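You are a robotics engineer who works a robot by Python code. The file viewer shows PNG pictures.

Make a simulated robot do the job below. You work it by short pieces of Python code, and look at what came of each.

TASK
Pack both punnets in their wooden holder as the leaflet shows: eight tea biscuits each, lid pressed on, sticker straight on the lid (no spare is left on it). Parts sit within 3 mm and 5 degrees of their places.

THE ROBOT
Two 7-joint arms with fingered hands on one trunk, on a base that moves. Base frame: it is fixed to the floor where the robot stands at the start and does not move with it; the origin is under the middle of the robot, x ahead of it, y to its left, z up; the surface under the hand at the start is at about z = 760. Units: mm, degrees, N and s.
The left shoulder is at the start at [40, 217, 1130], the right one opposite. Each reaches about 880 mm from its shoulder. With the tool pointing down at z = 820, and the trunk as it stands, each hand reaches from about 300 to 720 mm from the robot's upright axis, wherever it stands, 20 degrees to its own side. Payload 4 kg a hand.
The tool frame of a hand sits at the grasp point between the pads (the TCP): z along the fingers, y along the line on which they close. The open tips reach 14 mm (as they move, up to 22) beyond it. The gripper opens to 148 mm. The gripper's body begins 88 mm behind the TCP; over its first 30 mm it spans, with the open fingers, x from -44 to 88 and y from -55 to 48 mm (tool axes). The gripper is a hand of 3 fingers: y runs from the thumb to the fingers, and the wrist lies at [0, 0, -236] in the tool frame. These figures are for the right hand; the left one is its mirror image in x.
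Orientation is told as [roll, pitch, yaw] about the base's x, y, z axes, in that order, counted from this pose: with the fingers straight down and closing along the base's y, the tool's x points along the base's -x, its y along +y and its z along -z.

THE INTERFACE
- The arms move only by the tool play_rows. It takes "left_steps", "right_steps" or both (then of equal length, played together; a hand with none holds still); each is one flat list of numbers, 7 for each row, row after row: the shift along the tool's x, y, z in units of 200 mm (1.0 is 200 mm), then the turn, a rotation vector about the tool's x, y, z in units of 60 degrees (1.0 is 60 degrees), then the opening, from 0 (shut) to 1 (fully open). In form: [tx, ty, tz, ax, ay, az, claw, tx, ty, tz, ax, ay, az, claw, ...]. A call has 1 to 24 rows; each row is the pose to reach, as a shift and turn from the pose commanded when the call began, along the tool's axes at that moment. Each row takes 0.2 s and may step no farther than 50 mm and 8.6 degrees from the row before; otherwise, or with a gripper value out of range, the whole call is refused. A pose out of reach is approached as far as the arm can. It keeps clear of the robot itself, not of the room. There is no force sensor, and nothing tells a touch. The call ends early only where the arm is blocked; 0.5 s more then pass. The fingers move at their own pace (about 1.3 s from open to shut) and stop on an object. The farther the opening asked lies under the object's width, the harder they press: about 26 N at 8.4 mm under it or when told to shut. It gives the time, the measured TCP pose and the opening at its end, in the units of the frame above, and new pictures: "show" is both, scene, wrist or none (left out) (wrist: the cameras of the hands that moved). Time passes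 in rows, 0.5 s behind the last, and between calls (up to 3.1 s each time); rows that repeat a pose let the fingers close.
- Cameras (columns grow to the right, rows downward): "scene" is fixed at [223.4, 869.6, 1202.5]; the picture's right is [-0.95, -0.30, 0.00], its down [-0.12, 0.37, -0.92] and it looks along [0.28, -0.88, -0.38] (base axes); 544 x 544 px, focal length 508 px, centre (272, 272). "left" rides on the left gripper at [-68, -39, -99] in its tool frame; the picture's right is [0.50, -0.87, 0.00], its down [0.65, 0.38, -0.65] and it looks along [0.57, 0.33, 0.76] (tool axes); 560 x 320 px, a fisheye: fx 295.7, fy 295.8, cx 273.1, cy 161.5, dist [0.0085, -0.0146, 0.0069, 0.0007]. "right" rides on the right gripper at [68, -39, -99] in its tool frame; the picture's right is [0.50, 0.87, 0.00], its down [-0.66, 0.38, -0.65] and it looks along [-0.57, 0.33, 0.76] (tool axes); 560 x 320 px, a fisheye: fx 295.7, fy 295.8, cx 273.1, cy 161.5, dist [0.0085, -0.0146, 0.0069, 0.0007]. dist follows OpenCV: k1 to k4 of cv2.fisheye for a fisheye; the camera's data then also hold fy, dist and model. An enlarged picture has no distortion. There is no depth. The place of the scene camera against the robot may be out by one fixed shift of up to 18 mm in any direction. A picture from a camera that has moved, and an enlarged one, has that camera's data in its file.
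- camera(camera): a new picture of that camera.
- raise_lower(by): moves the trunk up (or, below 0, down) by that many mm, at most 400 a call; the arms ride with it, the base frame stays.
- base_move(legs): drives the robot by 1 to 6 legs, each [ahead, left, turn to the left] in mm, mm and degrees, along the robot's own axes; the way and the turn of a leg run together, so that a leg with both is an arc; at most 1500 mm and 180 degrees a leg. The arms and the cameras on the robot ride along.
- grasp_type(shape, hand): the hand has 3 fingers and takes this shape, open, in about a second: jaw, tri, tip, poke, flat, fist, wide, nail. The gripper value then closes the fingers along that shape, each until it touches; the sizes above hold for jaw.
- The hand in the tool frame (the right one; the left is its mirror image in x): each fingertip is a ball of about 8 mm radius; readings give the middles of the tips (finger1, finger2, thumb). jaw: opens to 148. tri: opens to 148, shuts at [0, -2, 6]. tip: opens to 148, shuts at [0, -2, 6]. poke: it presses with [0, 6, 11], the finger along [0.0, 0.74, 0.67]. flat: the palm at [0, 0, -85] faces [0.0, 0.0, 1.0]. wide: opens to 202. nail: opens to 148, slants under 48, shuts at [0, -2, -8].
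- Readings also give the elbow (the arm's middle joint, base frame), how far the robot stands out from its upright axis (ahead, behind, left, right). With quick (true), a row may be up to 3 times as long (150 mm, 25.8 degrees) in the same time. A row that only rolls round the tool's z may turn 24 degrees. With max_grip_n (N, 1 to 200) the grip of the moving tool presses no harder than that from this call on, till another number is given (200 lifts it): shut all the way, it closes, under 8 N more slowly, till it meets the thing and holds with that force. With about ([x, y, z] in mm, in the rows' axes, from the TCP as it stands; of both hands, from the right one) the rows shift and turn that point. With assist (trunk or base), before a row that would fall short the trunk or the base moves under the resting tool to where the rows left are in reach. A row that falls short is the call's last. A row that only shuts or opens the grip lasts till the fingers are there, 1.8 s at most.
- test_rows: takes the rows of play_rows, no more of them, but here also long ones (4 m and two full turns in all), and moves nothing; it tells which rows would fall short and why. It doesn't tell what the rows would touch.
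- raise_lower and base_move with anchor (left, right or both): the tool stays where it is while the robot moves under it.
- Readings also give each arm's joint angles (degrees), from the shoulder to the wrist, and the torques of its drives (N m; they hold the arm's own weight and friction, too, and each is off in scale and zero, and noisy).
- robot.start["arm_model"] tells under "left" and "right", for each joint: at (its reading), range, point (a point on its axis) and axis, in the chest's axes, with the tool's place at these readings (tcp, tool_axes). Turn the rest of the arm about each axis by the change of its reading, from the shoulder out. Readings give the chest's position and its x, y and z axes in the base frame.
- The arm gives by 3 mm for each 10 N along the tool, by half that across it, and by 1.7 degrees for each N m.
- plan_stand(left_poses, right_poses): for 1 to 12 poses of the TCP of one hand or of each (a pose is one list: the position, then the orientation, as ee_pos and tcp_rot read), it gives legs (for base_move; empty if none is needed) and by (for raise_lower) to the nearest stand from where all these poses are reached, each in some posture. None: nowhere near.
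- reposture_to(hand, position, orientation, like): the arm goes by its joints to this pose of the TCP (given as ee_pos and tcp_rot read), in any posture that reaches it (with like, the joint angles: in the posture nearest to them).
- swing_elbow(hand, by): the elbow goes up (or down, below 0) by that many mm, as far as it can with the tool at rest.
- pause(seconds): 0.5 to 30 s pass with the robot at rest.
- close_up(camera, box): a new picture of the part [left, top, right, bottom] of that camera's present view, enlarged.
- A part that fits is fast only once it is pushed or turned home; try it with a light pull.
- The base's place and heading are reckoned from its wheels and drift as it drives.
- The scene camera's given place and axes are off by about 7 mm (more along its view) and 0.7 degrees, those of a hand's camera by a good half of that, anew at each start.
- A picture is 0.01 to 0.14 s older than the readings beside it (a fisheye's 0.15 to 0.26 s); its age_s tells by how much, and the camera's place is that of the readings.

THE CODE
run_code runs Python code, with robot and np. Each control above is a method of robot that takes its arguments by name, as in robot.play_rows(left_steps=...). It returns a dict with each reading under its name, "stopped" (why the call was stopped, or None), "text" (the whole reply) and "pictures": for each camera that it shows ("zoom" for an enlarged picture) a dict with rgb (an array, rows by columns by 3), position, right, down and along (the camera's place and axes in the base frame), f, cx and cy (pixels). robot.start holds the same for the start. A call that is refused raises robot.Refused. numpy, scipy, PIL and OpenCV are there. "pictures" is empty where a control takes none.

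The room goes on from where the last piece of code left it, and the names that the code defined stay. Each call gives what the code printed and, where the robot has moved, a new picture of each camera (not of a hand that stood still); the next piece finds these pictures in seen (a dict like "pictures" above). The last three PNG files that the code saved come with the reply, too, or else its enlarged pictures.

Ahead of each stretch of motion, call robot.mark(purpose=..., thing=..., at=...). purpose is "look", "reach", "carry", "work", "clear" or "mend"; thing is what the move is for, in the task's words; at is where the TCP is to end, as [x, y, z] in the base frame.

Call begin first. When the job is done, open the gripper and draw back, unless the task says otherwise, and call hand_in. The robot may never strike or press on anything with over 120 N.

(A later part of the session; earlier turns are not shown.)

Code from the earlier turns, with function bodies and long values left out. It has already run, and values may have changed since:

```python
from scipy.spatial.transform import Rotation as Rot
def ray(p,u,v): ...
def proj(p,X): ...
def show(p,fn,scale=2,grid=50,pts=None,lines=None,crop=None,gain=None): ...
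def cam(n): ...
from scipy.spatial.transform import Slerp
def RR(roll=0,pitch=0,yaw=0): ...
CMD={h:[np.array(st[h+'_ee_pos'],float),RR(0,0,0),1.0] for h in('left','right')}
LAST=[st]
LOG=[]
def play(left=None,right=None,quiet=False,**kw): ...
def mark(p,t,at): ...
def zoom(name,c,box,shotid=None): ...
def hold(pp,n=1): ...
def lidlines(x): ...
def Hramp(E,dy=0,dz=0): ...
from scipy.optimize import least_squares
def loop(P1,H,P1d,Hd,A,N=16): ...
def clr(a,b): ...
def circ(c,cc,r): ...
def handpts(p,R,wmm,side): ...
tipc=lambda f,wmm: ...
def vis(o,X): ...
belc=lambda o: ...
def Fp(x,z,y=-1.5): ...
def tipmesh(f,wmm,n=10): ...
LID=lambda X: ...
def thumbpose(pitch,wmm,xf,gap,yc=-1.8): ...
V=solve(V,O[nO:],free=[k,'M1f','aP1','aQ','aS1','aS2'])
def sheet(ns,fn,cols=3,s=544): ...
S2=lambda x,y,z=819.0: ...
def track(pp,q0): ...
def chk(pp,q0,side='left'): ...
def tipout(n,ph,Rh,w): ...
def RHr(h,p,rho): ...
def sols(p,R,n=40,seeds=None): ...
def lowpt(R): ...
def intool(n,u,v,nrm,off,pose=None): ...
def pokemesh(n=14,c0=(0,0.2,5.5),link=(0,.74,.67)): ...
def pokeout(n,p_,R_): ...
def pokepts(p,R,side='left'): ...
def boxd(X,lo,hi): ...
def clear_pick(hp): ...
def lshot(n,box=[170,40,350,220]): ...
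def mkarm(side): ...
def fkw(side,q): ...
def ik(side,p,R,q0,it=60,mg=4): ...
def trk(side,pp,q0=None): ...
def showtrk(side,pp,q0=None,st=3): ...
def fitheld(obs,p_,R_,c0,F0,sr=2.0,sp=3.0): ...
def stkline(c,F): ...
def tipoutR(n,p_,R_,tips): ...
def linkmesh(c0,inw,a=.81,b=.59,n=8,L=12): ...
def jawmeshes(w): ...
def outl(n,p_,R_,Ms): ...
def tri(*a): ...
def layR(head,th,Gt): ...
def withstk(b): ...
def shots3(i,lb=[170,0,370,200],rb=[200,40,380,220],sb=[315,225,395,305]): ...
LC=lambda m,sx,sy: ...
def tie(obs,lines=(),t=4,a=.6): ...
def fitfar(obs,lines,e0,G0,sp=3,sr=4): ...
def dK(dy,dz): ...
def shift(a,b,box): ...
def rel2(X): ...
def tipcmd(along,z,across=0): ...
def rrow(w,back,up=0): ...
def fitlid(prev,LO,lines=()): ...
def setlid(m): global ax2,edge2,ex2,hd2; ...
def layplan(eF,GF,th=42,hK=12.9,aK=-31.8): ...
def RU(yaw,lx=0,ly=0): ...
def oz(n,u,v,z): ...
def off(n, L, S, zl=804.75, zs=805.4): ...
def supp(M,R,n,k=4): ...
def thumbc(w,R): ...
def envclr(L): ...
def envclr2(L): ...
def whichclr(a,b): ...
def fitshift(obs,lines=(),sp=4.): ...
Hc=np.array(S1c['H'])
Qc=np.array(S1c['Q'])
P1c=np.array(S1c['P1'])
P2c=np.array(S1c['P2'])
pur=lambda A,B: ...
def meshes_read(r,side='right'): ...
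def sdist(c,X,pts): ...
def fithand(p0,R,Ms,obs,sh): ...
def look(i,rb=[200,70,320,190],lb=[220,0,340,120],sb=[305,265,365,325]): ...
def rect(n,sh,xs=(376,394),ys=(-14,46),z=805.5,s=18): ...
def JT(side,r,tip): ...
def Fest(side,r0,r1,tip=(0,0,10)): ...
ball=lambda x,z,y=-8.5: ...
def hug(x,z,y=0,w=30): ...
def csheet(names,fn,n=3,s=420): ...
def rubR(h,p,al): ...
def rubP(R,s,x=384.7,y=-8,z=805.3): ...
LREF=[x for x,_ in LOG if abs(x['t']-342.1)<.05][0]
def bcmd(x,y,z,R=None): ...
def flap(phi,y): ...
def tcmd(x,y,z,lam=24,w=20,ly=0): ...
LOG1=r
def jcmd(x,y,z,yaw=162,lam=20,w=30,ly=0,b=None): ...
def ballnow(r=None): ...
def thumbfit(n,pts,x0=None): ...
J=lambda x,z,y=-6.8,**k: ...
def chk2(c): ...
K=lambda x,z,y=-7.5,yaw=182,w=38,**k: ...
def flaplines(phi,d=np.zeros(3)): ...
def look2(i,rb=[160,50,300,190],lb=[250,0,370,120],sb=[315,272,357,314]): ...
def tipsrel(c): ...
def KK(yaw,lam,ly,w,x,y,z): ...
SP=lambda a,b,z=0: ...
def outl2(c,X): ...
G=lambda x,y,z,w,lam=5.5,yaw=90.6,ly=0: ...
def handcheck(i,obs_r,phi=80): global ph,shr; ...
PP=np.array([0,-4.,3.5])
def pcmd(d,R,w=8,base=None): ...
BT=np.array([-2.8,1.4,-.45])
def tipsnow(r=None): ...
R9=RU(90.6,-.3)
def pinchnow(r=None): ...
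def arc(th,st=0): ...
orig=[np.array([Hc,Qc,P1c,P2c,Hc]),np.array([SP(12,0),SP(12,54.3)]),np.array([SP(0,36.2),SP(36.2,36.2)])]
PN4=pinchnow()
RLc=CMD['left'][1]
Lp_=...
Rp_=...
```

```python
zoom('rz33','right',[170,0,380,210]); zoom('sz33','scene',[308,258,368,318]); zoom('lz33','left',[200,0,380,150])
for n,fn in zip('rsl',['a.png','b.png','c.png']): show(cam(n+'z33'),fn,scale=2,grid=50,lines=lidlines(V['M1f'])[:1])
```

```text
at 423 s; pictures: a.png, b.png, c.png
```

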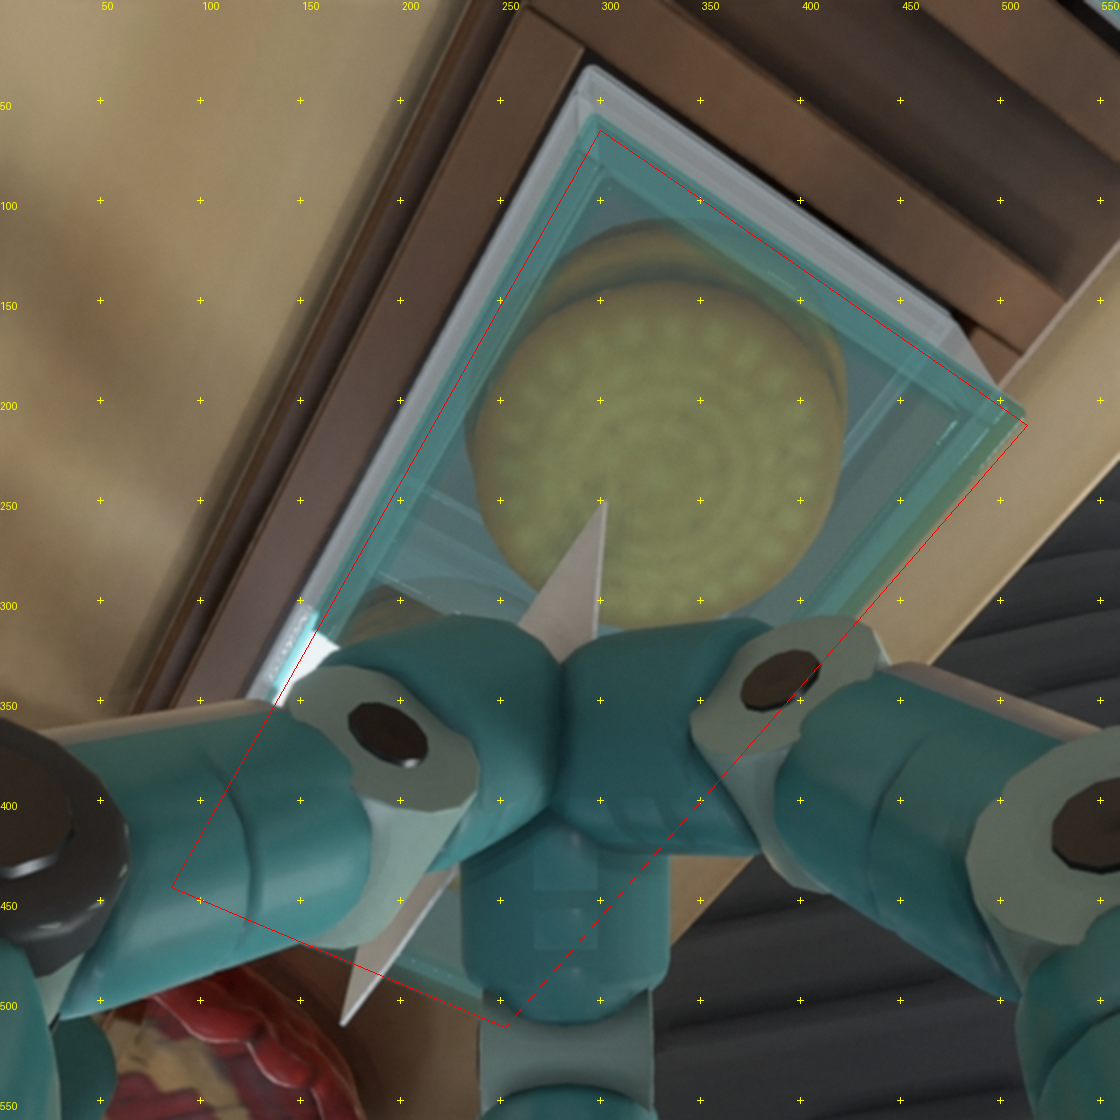

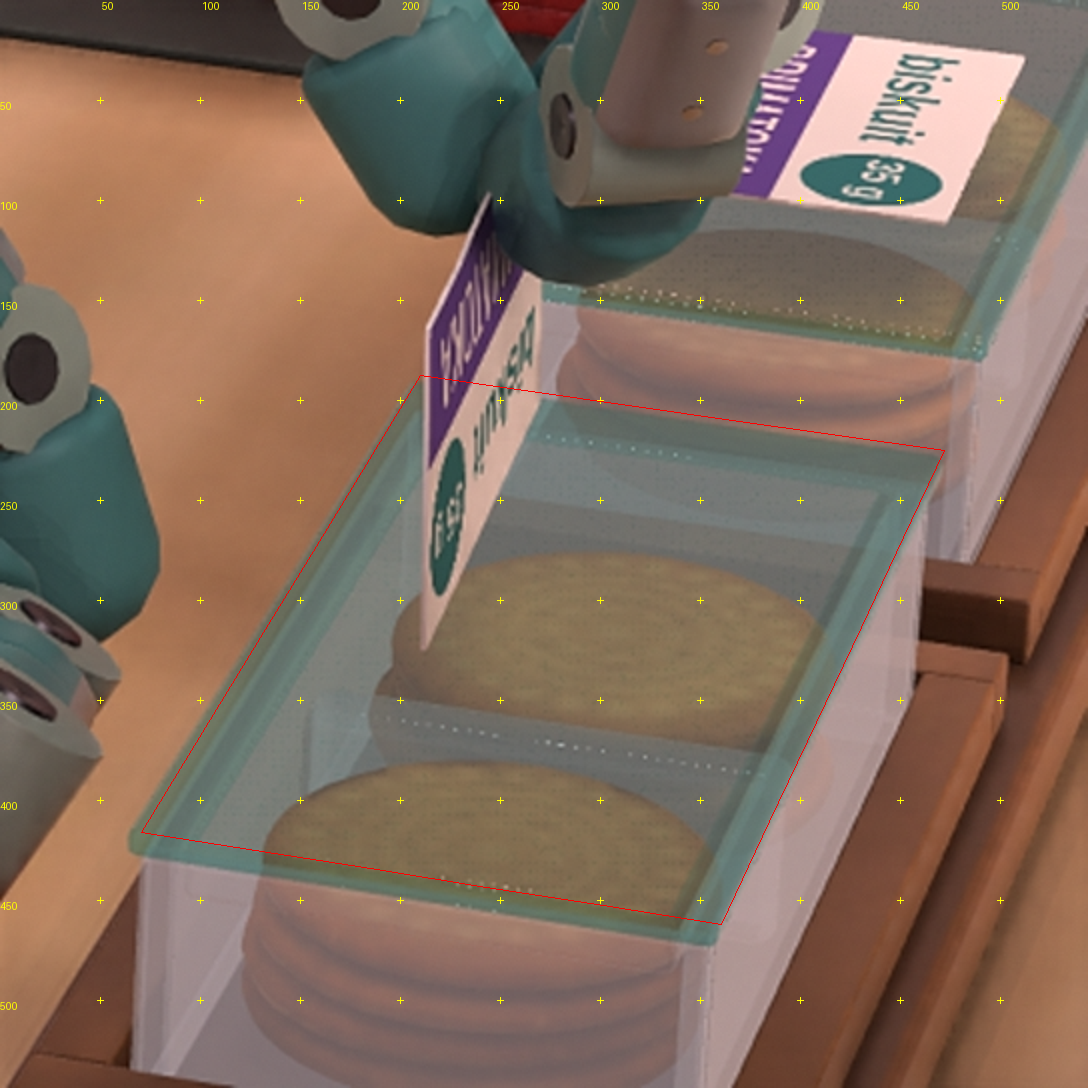

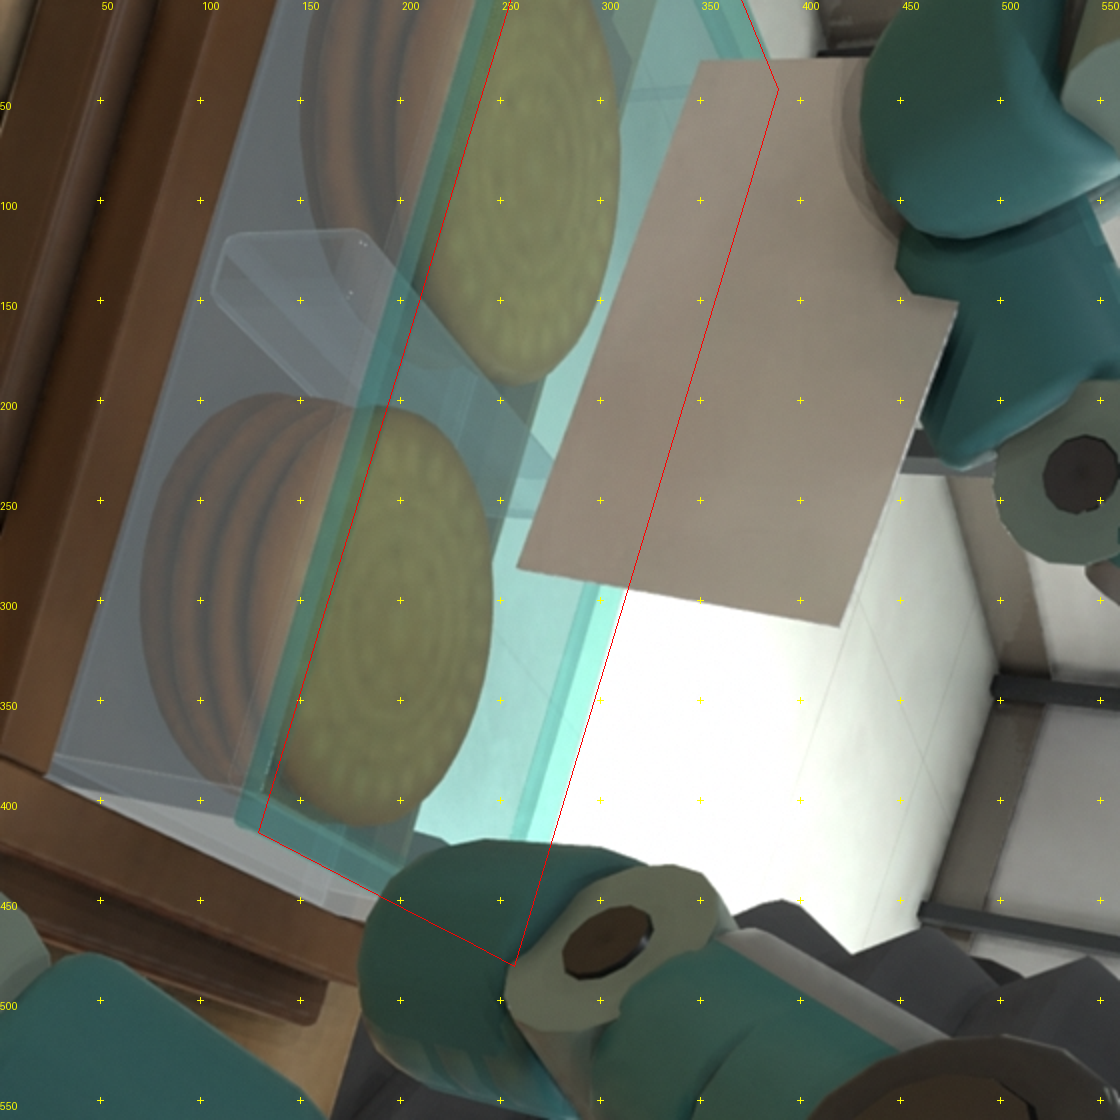

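```python
def lidc(x,sx,sy,dz=0): return np.array(x[:3])+Rot.from_euler('xyz',x[3:],degrees=True).apply([sx*56.81/2,sy*117.04/2,dz])
def pdist(c,A,B,u,v):
    q=proj(c,np.array([A,B])); dd=q[1]-q[0]; dd/=np.linalg.norm(dd); e=np.array([u/2,v/2])-q[0]; return dd[0]*e[1]-dd[1]*e[0]
def jointfit(LO,LL,SO,SL,c0,F0,m0):
    m0=np.array(m0,float)
    def un(x):
        m=m0+[x[0],x[1],0,0,0,x[2]]; sh={'s':np.zeros(3),'r':x[3:6],'l':x[6:9]}; return m,sh,c0+x[9:12],Rot.from_rotvec(np.radians(x[12:15])).as_matrix()@F0
    def f(x):
        m,sh,c,F=un(x); r=[]; S=lambda a,b: c+F@[18.05*a,27.1*b,0]
        k=lambda n,X: np.linalg.norm(X-cam(n)['position'])/cam(n)['f']/.25
        for n,sx,sy,u,v in LO: X=lidc(m,sx,sy)+sh[n[0]]; r+=list((proj(cam(n),X)[0]-[u/2,v/2])*k(n,X)*.7)
        for n,a,b,u,v in LL: A,B=lidc(m,*a)+sh[n[0]],lidc(m,*b)+sh[n[0]]; r.append(pdist(cam(n),A,B,u,v)*k(n,(A+B)/2))
        for n,a,b,u,v in SO: X=S(a,b)+sh[n[0]]; r+=list((proj(cam(n),X)[0]-[u/2,v/2])*k(n,X))
        for n,a,b,u,v in SL: A,B=S(*a)+sh[n[0]],S(*b)+sh[n[0]]; r.append(pdist(cam(n),A,B,u,v)*k(n,A))
        return np.r_[r,x[:3]/2,x[3:9]/1.5,x[9:12]/20,x[12:]/20]
    s=least_squares(f,np.zeros(15)); m,sh,c,F=un(s.x); print('lid',m.round(2),'shr',sh['r'].round(2),'shl',sh['l'].round(2),'\nres mm',(s.fun[:-15]*.25).round(1))
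    print('sd',np.sqrt(np.diag(np.linalg.inv(s.jac.T@s.jac)))[9:].round(2)); return m,sh,c,F
LO=[('sz33',1,1,130,833),('sz33',-1,1,718,927),('sz33',1,-1,418,376),('sz33',-1,-1,944,451),('rz33',1,-1,598,128),('rz33',-1,-1,1026,421),('lz33',1,1,253,829)]
LL=[('rz33',(-1,1),(-1,-1),860,618),('rz33',(1,1),(-1,1),385,974),('rz33',(1,1),(-1,1),480,1013),('lz33',(-1,1),(-1,-1),552,842),('lz33',(-1,1),(-1,-1),627,590),('lz33',(1,-1),(-1,-1),748,0),('lz33',(1,-1),(-1,-1),772,57),('lz33',(1,1),(1,-1),271,760)]
SO=[('sz33',1,1,428,328),('sz33',-1,1,423,649),('sz33',-1,-1,541,397),('lz33',-1,-1,700,61),('lz33',-1,1,517,567),('lz33',1,1,841,627),('rz33',-1,-1,605,501),('rz33',1,1,343,1024)]
SL=[('lz33',(1,1),(1,-1),958,303),('lz33',(1,-1),(-1,-1),868,57),('sz33',(1,1),(1,-1),490,197),('rz33',(1,-1),(-1,-1),596,635),('rz33',(-1,1),(-1,-1),520,622),('rz33',(1,1),(1,-1),450,876)]
F0=np.array([[0,0,-1],[0,1,0],[1,0,0.]])
m1,sh1,cS,FS=jointfit(LO,LL,SO,SL,np.array([365,8,830.]),F0,V['M1f']); V['M1g']=m1
print('centre',cS.round(2)); print(FS.round(3)); print({k:(cS+FS@[18.05*a,27.1*b,0]).round(1) for k,(a,b) in dict(H=(1,-1),Q=(1,1),P1=(-1,1),P2=(-1,-1)).items()})
REFH=LAST[0]; CMDH=[np.array(CMD['right'][0]),CMD['right'][1].copy()]; print(tipsnow())
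```

```text
lid [356.41   7.33 804.49  -0.43   0.02  -1.25] shr [-0.   -0.34 -0.35] shl [ 1.71 -0.44  0.77] 
res mm [ 0.6  0.  -0.  -0.1  0.1  0.  -0.1  0.   0.1 -0.   0.   0.2 -0.  -0.2  0.3 -0.1 -0.3  0.3  0.2  0.1 -0.  -0.2 -0.  -0.2  0.1 -0.1 -0.5  0.3  0.2 -0.  -0.1
  0.1 -0.2 -0.1  0.2 -0.2 -0.2 -0.3 -0.3  0.1 -0.   0.2 -0.2 -0.3]
sd [0.12 0.32 0.13 0.19 0.28 0.21]
centre [366.14   5.04 831.94]
[[ 0.03  0.   -1.  ]
 [ 0.09  1.    0.01]
 [ 1.   -0.09  0.03]]
{'H': array([366.5, -20.4, 852.3]), 'Q': array([366.7,  33.6, 847.5]), 'P1': array([365.8,  30.5, 811.6]), 'P2': array([365.6, -23.5, 816.3])}
[array([-25.3, -14.1,  47.3]), array([-25.7,  -5.2,  47.1]), array([-14. , -10.1,  46.3])]
at 423 s; pictures: none, as the robot has not moved
```

```python
from scipy.optimize import brentq
Rl=Rot.from_euler('xyz',m1[3:],degrees=True).as_matrix(); Cl=np.array(m1[:3])
K0=cS+FS@[6.02,0,0]
def hcmd(a,h,phi,b=0,corr=np.zeros(3),dyaw=0,droll=0):
    Fd=Rl@Rot.from_euler('xz',[droll,dyaw],degrees=True).as_matrix()@Rot.from_euler('y',-phi,degrees=True).as_matrix(); dR=Fd@FS.T
    Kd=Cl+Rl@[a,b,h]; ptrue=np.array(REFH['right_ee_pos'])+BT
    return (Kd+dR@(ptrue-K0)+(CMDH[0]-ptrue)+corr,dR@CMDH[1],2.5/148)
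def link2(h,phi):
    def b2(b1): return brentq(lambda x:b1-x-(phi-b1)*np.cos(np.radians(x))/(3*(np.cos(np.radians(b1))+np.cos(np.radians(x)))),-30,89.9)
    H=lambda b1:.5+12.03*(np.sin(np.radians(b1))+np.sin(np.radians(max(b2(b1),0))))
    b1=brentq(lambda x:H(x)-h,0,phi) if h<H(phi) else phi; bb=max(b2(b1),0); return b1,bb,12.03*(np.cos(np.radians(b1))+np.cos(np.radians(bb)))
W=[(6,33,84),(-2,31.5,78),(-10,29.5,72),(-15.5,27,67),(-16.5,24.8,66)]
for h,phi,dr in [(23,66,4.5),(21.3,67,3.3),(19,69,2.3),(16,72,1.4),(13.5,75,.9),(12,77,.7)]:
    b1,b2_,d=link2(h,phi); W.append((-18.05+d-dr,h,phi)); print(h,phi,round(b1),round(b2_),round(d,1),round(W[-1][0],1))
pp=[hcmd(*w) for w in W]
# blend the levelling turn in over the first rows
c0=CMD['right']; sl=Slerp([0,1],Rot.from_matrix([c0[1],pp[3][1]]))
for i,u in enumerate([.2,.5,.8]):
    R=sl(u).as_matrix(); Kc=pp[i][0]+pp[i][1]@PP; pp[i]=(Kc-R@PP,R,pp[i][2])
for a,c in zip([c0]+pp,pp): print(np.round(c[0],1),round(np.linalg.norm(c[0]-a[0]),1),round(np.degrees(Rot.from_matrix(a[1].T@c[1]).magnitude()),1),round(clr(pokepts(np.array(CMD['left'][0]),CMD['left'][1]),handpts(c[0],c[1],8,'right'))))
showtrk('right',pp)
```

```text
23 66 66 66 9.8 -12.8
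21.3 67 60 59 12.1 -9.3
19 69 52 49 15.4 -5.0
16 72 43 38 18.4 -1.1
13.5 75 36 29 20.2 1.2
12 77 32 25 21.1 2.3
[363.   -8.1 854.6] 3.4 4.4 59
[356.7  -8.1 853.4] 6.4 6.6 62
[350.4  -8.  851.4] 6.6 6.6 65
[346.3  -8.  848.8] 4.9 4.4 65
[345.6  -8.  846.6] 2.3 1.0 64
[349.3  -8.1 844.8] 4.1 0.0 62
[352.5  -8.2 843.1] 3.6 1.0 60
[356.2  -8.3 840.9] 4.3 2.0 57
[359.3  -8.4 837.9] 4.3 3.0 55
[360.8  -8.4 835.4] 2.9 3.0 55
[361.3  -8.4 833.9] 1.6 2.0 55
0 [363  -8 855] [ 100    2 -110   98 -103   84   22] e0.0 elb [ 183 -187 1185] wr [ 379  -12 1090]
3 [346  -8 849] [  98   -3 -113   82  -91   98    4] e0.0 elb [ 207 -160 1171] wr [ 431  -29 1068]
6 [353  -8 843] [  97   -4 -114   80  -91   98    3] e0.0 elb [ 211 -156 1166] wr [ 437  -29 1062]
9 [361  -8 835] [  97   -1 -112   87  -95   90   11] e0.0 elb [ 198 -174 1164] wr [ 414  -29 1064]
10 [361  -8 834] [  96    0 -111   89  -97   88   13] e0.0 elb [ 193 -179 1164] wr [ 407  -28 1064]
at 423 s; pictures: none, as the robot has not moved
```

```python
mark('carry','sticker on lid 1',pp[-1][0])
r=play(right=hold(pp,1))
look2('z34',rb=[170,0,380,210],sb=[312,268,364,320],lb=[200,0,340,130])
def stklay(a,h,phi,b=0):
    b1,b2_,d=link2(h,phi); u=lambda t:np.array([np.cos(np.radians(t)),0,np.sin(np.radians(t))])
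    K=np.array([a,b,h]); B=K-12.03*u(b1); E=B-12.03*u(b2_); T_=K+12.03*u(b1); y=np.array([0,27.1,0])
    return [Cl+np.array([E-y,E+y,B+y,K+y,T_+y,T_-y*.33,K-y*.33,K-y,B-y,E-y])@Rl.T]
tgt=[Cl+np.array([[18.05*a,27.1*b,.9] for a,b in [(1,1),(-1,1),(-1,-1),(1,-1),(1,1)]])@Rl.T]
for n,fn in zip('rsl',['a.png','b.png','c.png']): show(cam(n+'z34'),fn,scale=2,grid=50,lines=[np.array(L)+sh1[n] for L in lidlines(m1)[:1]+stklay(*W[-1])])
```

```text
right t 425.4 pos [360.4, -10.4, 832.9] err [-0.89 -1.96 -0.98] rot [11.3, -4.9, 88.4] w 8.5 tips [[3.9, 3.0, 3.0], [-5.0, 3.4, 3.2], [0.0, -8.3, 4.1]] q [96.3, 0.1, -111.5, 89.2, -97.2, 87.8, 14.0] elb [189.1, -181.6, 1158.5]
at 425 s; pictures: scene, right, a.png, b.png, c.png
```

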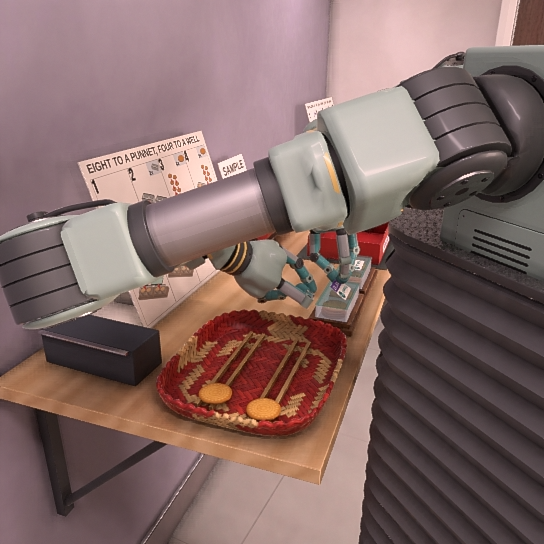

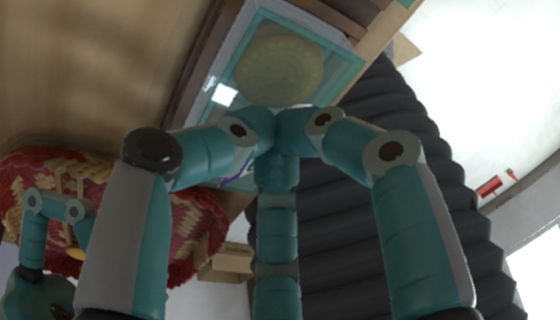

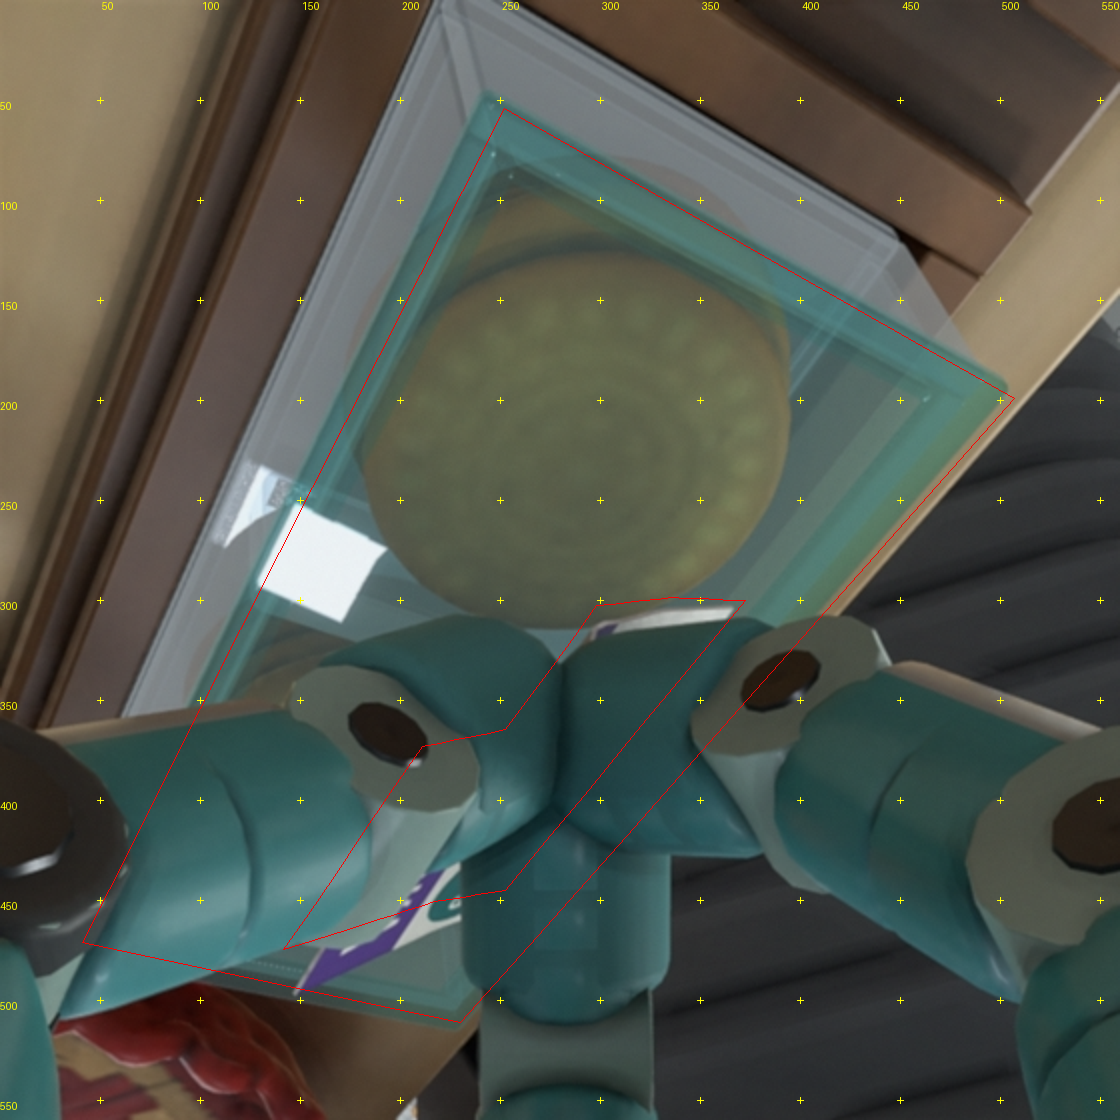

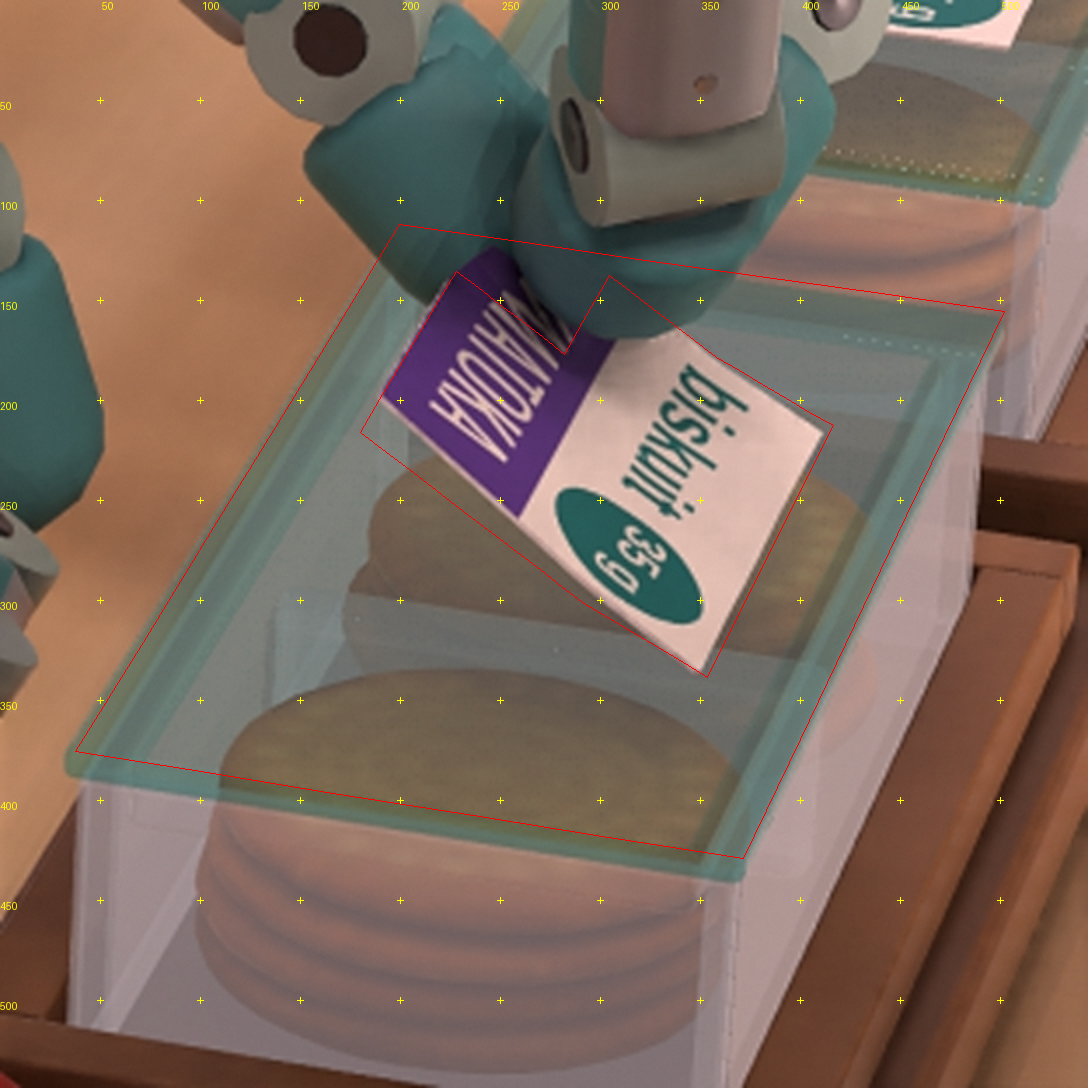

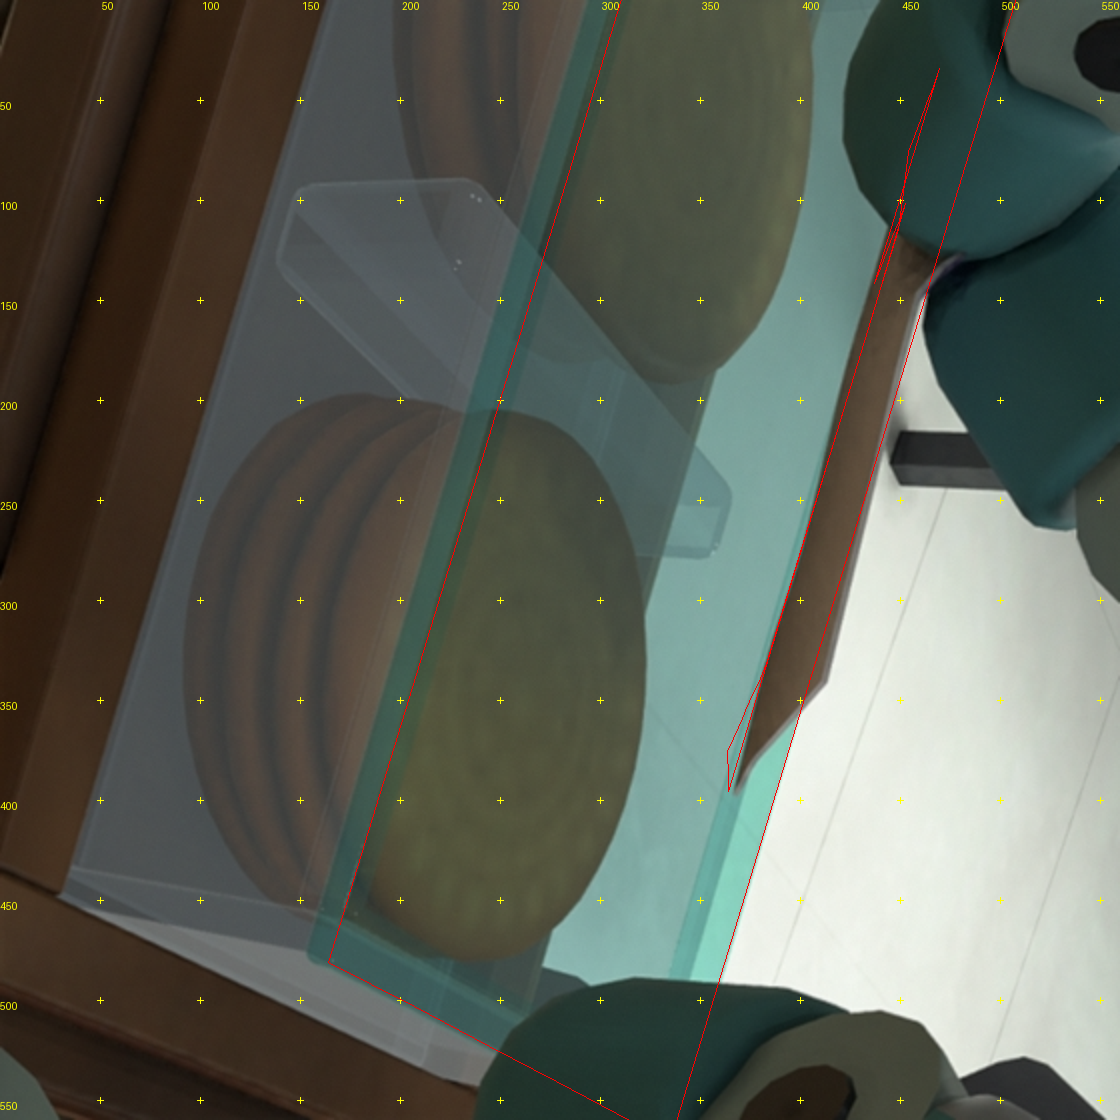

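```python
def lidfitshift(n,LO,LL,m):
    return fitshift([(n,lidc(m,sx,sy),u,v) for sx,sy,u,v in LO],[(n,lidc(m,*a),lidc(m,*b),u,v) for a,b,u,v in LL],sp=1.5)
def inlid(n,u,v,sh=0,h=.6,m=None):
    m=m1 if m is None else m; Rm=Rot.from_euler('xyz',m[3:],degrees=True).as_matrix(); c=cam(n); d=np.ravel(ray(c,u/2,v/2)[-1] if isinstance(ray(c,u/2,v/2),tuple) else ray(c,u/2,v/2))
    o=Rm.T@(c['position']-sh-m[:3]); d=Rm.T@d; return (o+d*(h-o[2])/d[2]).round(2)
shr=lidfitshift('rz34',[(1,-1,497,106),(-1,-1,1008,396)],[((-1,1),(-1,-1),822,613),((1,1),(-1,1),440,1023),((1,1),(-1,1),215,982)],m1)
print('P2',inlid('sz34',824,433),inlid('rz34',733,609,shr),'P1',inlid('sz34',703,673),inlid('lz34',734,794,sh1['l']))
print('target',[-18.05,-27.1],[-18.05,27.1],'planned a',-18.05-.7)
```

```text
shift [ 1.25 -0.51  0.94] res mm [-0.33 -0.03  0.31  0.38  0.02 -0.23  0.58]
P2 [-18.32 -25.11   0.6 ] [-18.49 -26.27   0.6 ] P1 [-18.25  26.68   0.6 ] [-19.65  27.     0.6 ]
target [-18.05, -27.1] [-18.05, 27.1] planned a -18.75
at 425 s; pictures: none, as the robot has not moved
```

```python
W2=[]
for h,phi,dr in [(9.8,79.5,.7),(7.3,82,.6),(4.8,84,.5),(2.6,85.5,.4),(1,86,.3)]:
    b1,b2_,d=link2(h,phi); W2.append((-18.05+d-dr,h,phi))
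W2.append((5.8,-.3,86)); print(np.round(W2,1))
pp=[hcmd(*w,b=-.3) for w in W2]
mark('carry','sticker on lid 1',pp[-1][0])
r=play(right=hold(pp,1)); print(tipsnow(),Fest('right',LOG1,r,tip=(0,-2,4))[0])
look2('z35',rb=[170,0,380,210],sb=[312,268,364,320],lb=[200,0,340,130])
for n,fn in zip('rsl',['a.png','b.png','c.png']): show(cam(n+'z35'),fn,scale=2,grid=50,lines=[np.array(L)+sh1[n] for L in lidlines(m1)[:1]+tgt])
```

```text
[[ 3.4  9.8 79.5]
 [ 4.3  7.3 82. ]
 [ 5.   4.8 84. ]
 [ 5.4  2.6 85.5]
 [ 5.7  1.  86. ]
 [ 5.8 -0.3 86. ]]
right t 426.9 pos [362.0, -9.8, 820.5] err [-0.25 -0.95 -0.73] rot [2.3, -4.7, 89.1] w 8.5 tips [[3.9, 3.0, 3.0], [-5.0, 3.4, 3.2], [0.0, -8.3, 4.1]] q [95.0, 4.3, -111.0, 98.1, -105.1, 79.2, 24.5] elb [171.9, -201.6, 1153.9]
[array([-28.4, -12. ,  12.3]), array([-28.6,  -3.1,  12.8]), array([-17.1,  -8.2,  11. ])] [-0.5  0.1 -3.2]
at 427 s; pictures: scene, right, a.png, b.png, c.png
```

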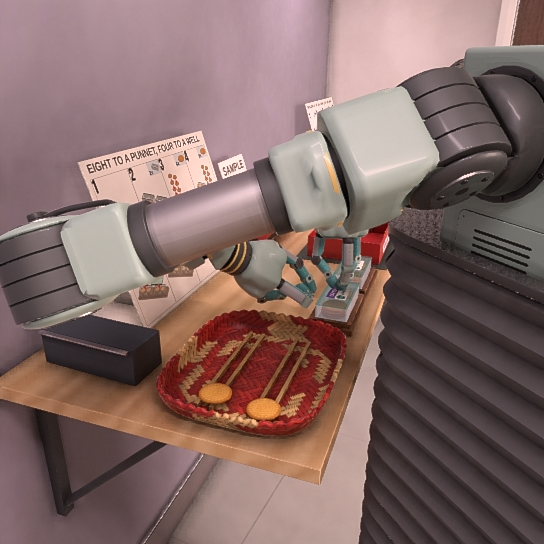

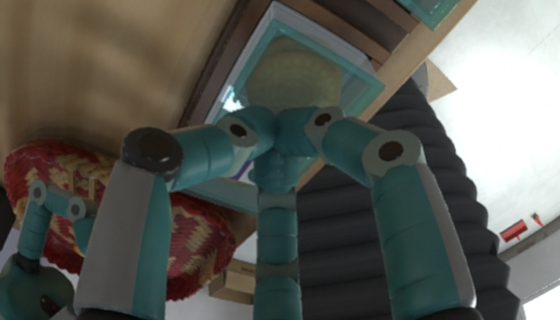

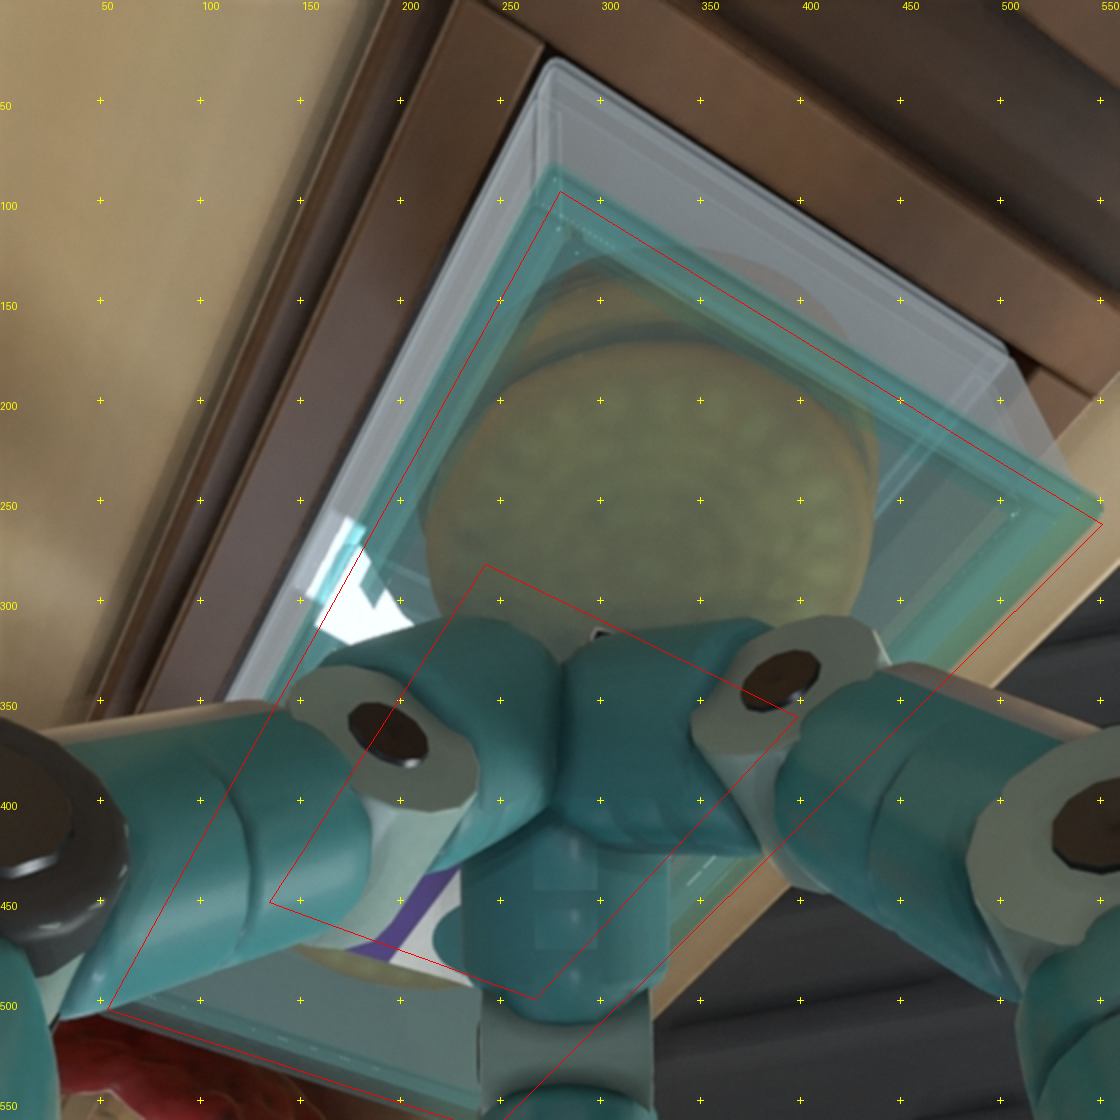

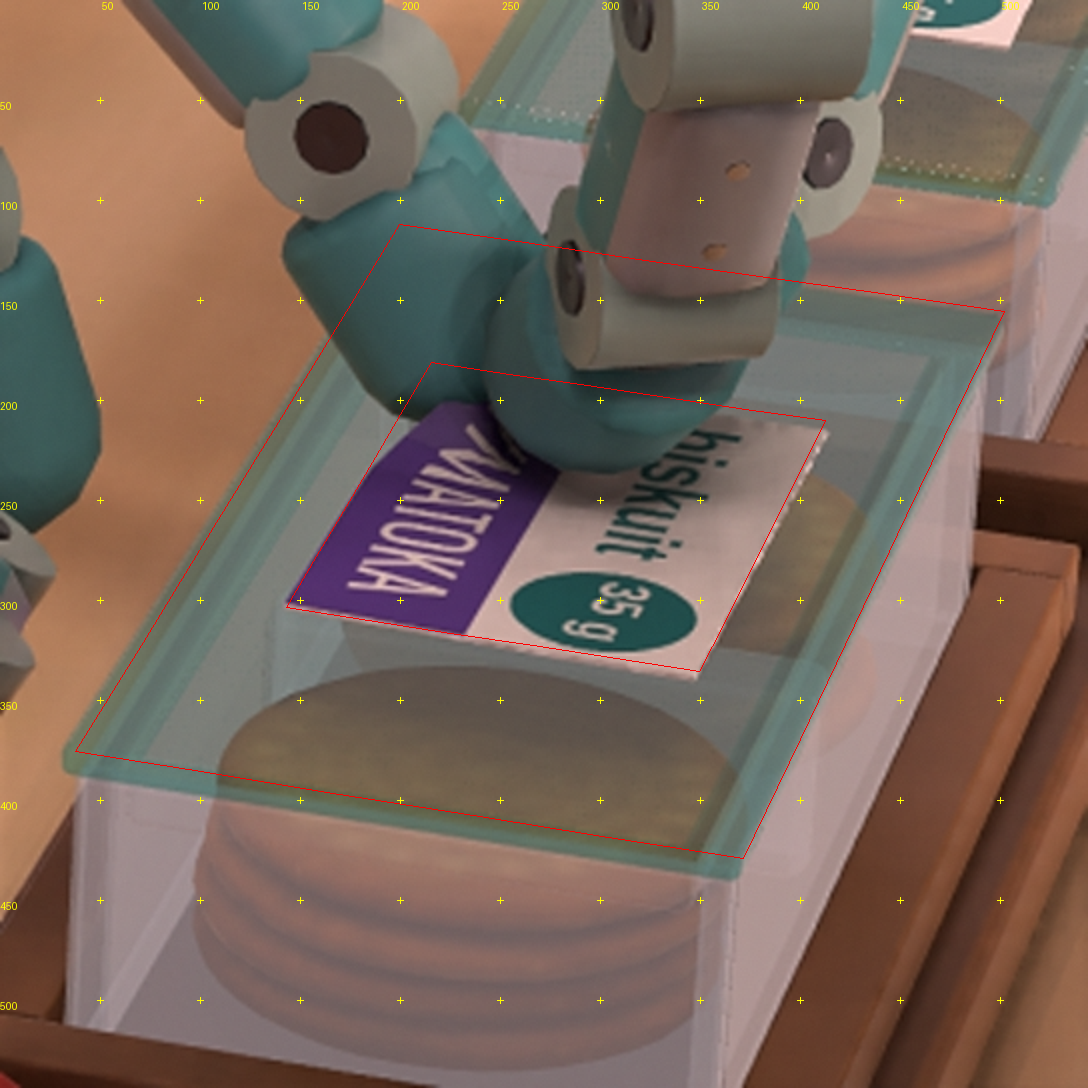

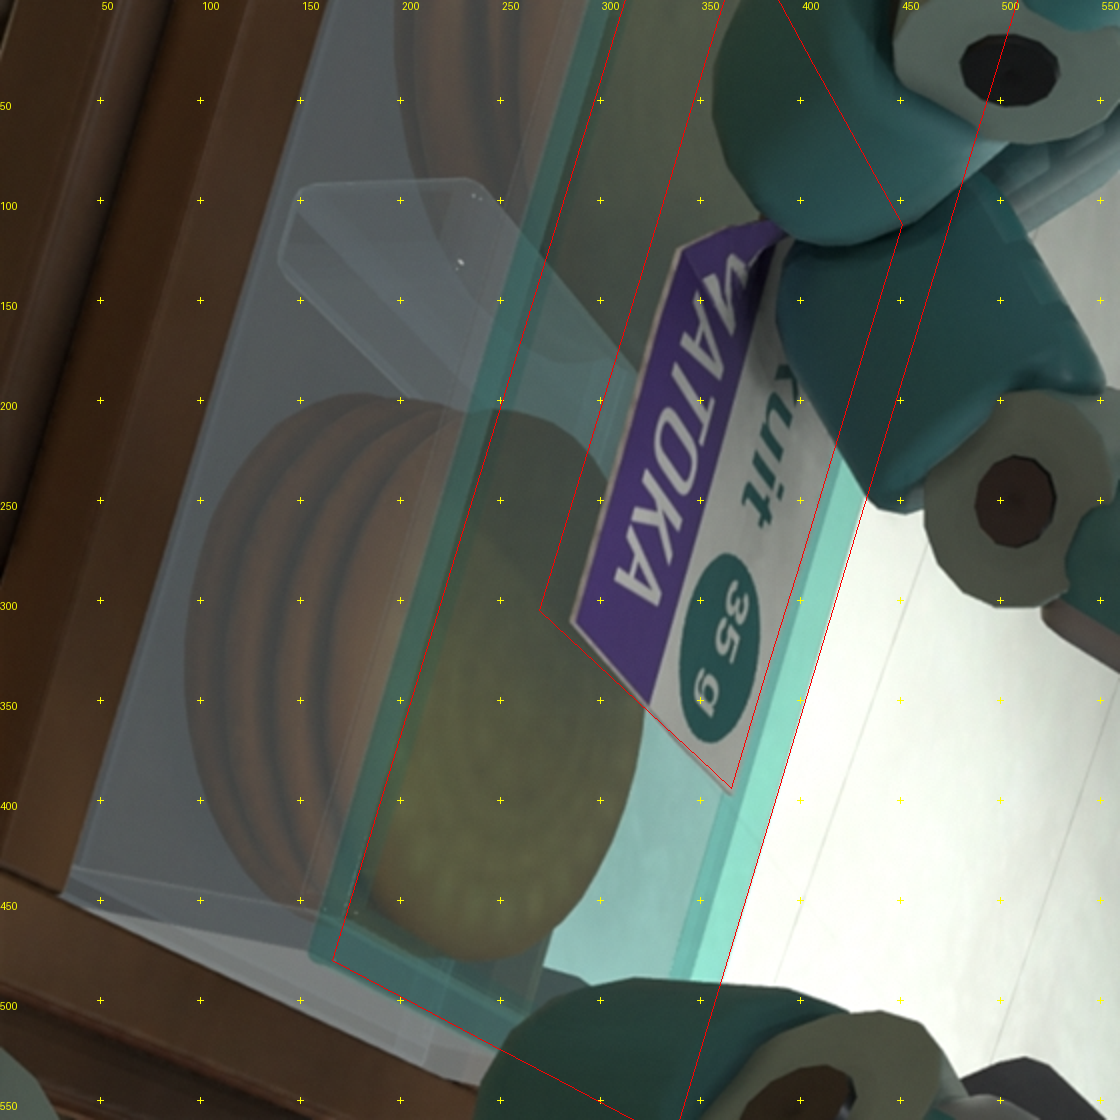

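```python
zoom('sz36','scene',[313,296,353,316]); zoom('lz36','left',[230,60,310,140]); zoom('rz36','right',[185,150,285,220])
for n,fn in zip('rsl',['a.png','b.png','c.png']): show(cam(n+'z36'),fn,scale=2,grid=50,gain=1.6)
```

```text
at 427 s; pictures: a.png, b.png, c.png
```

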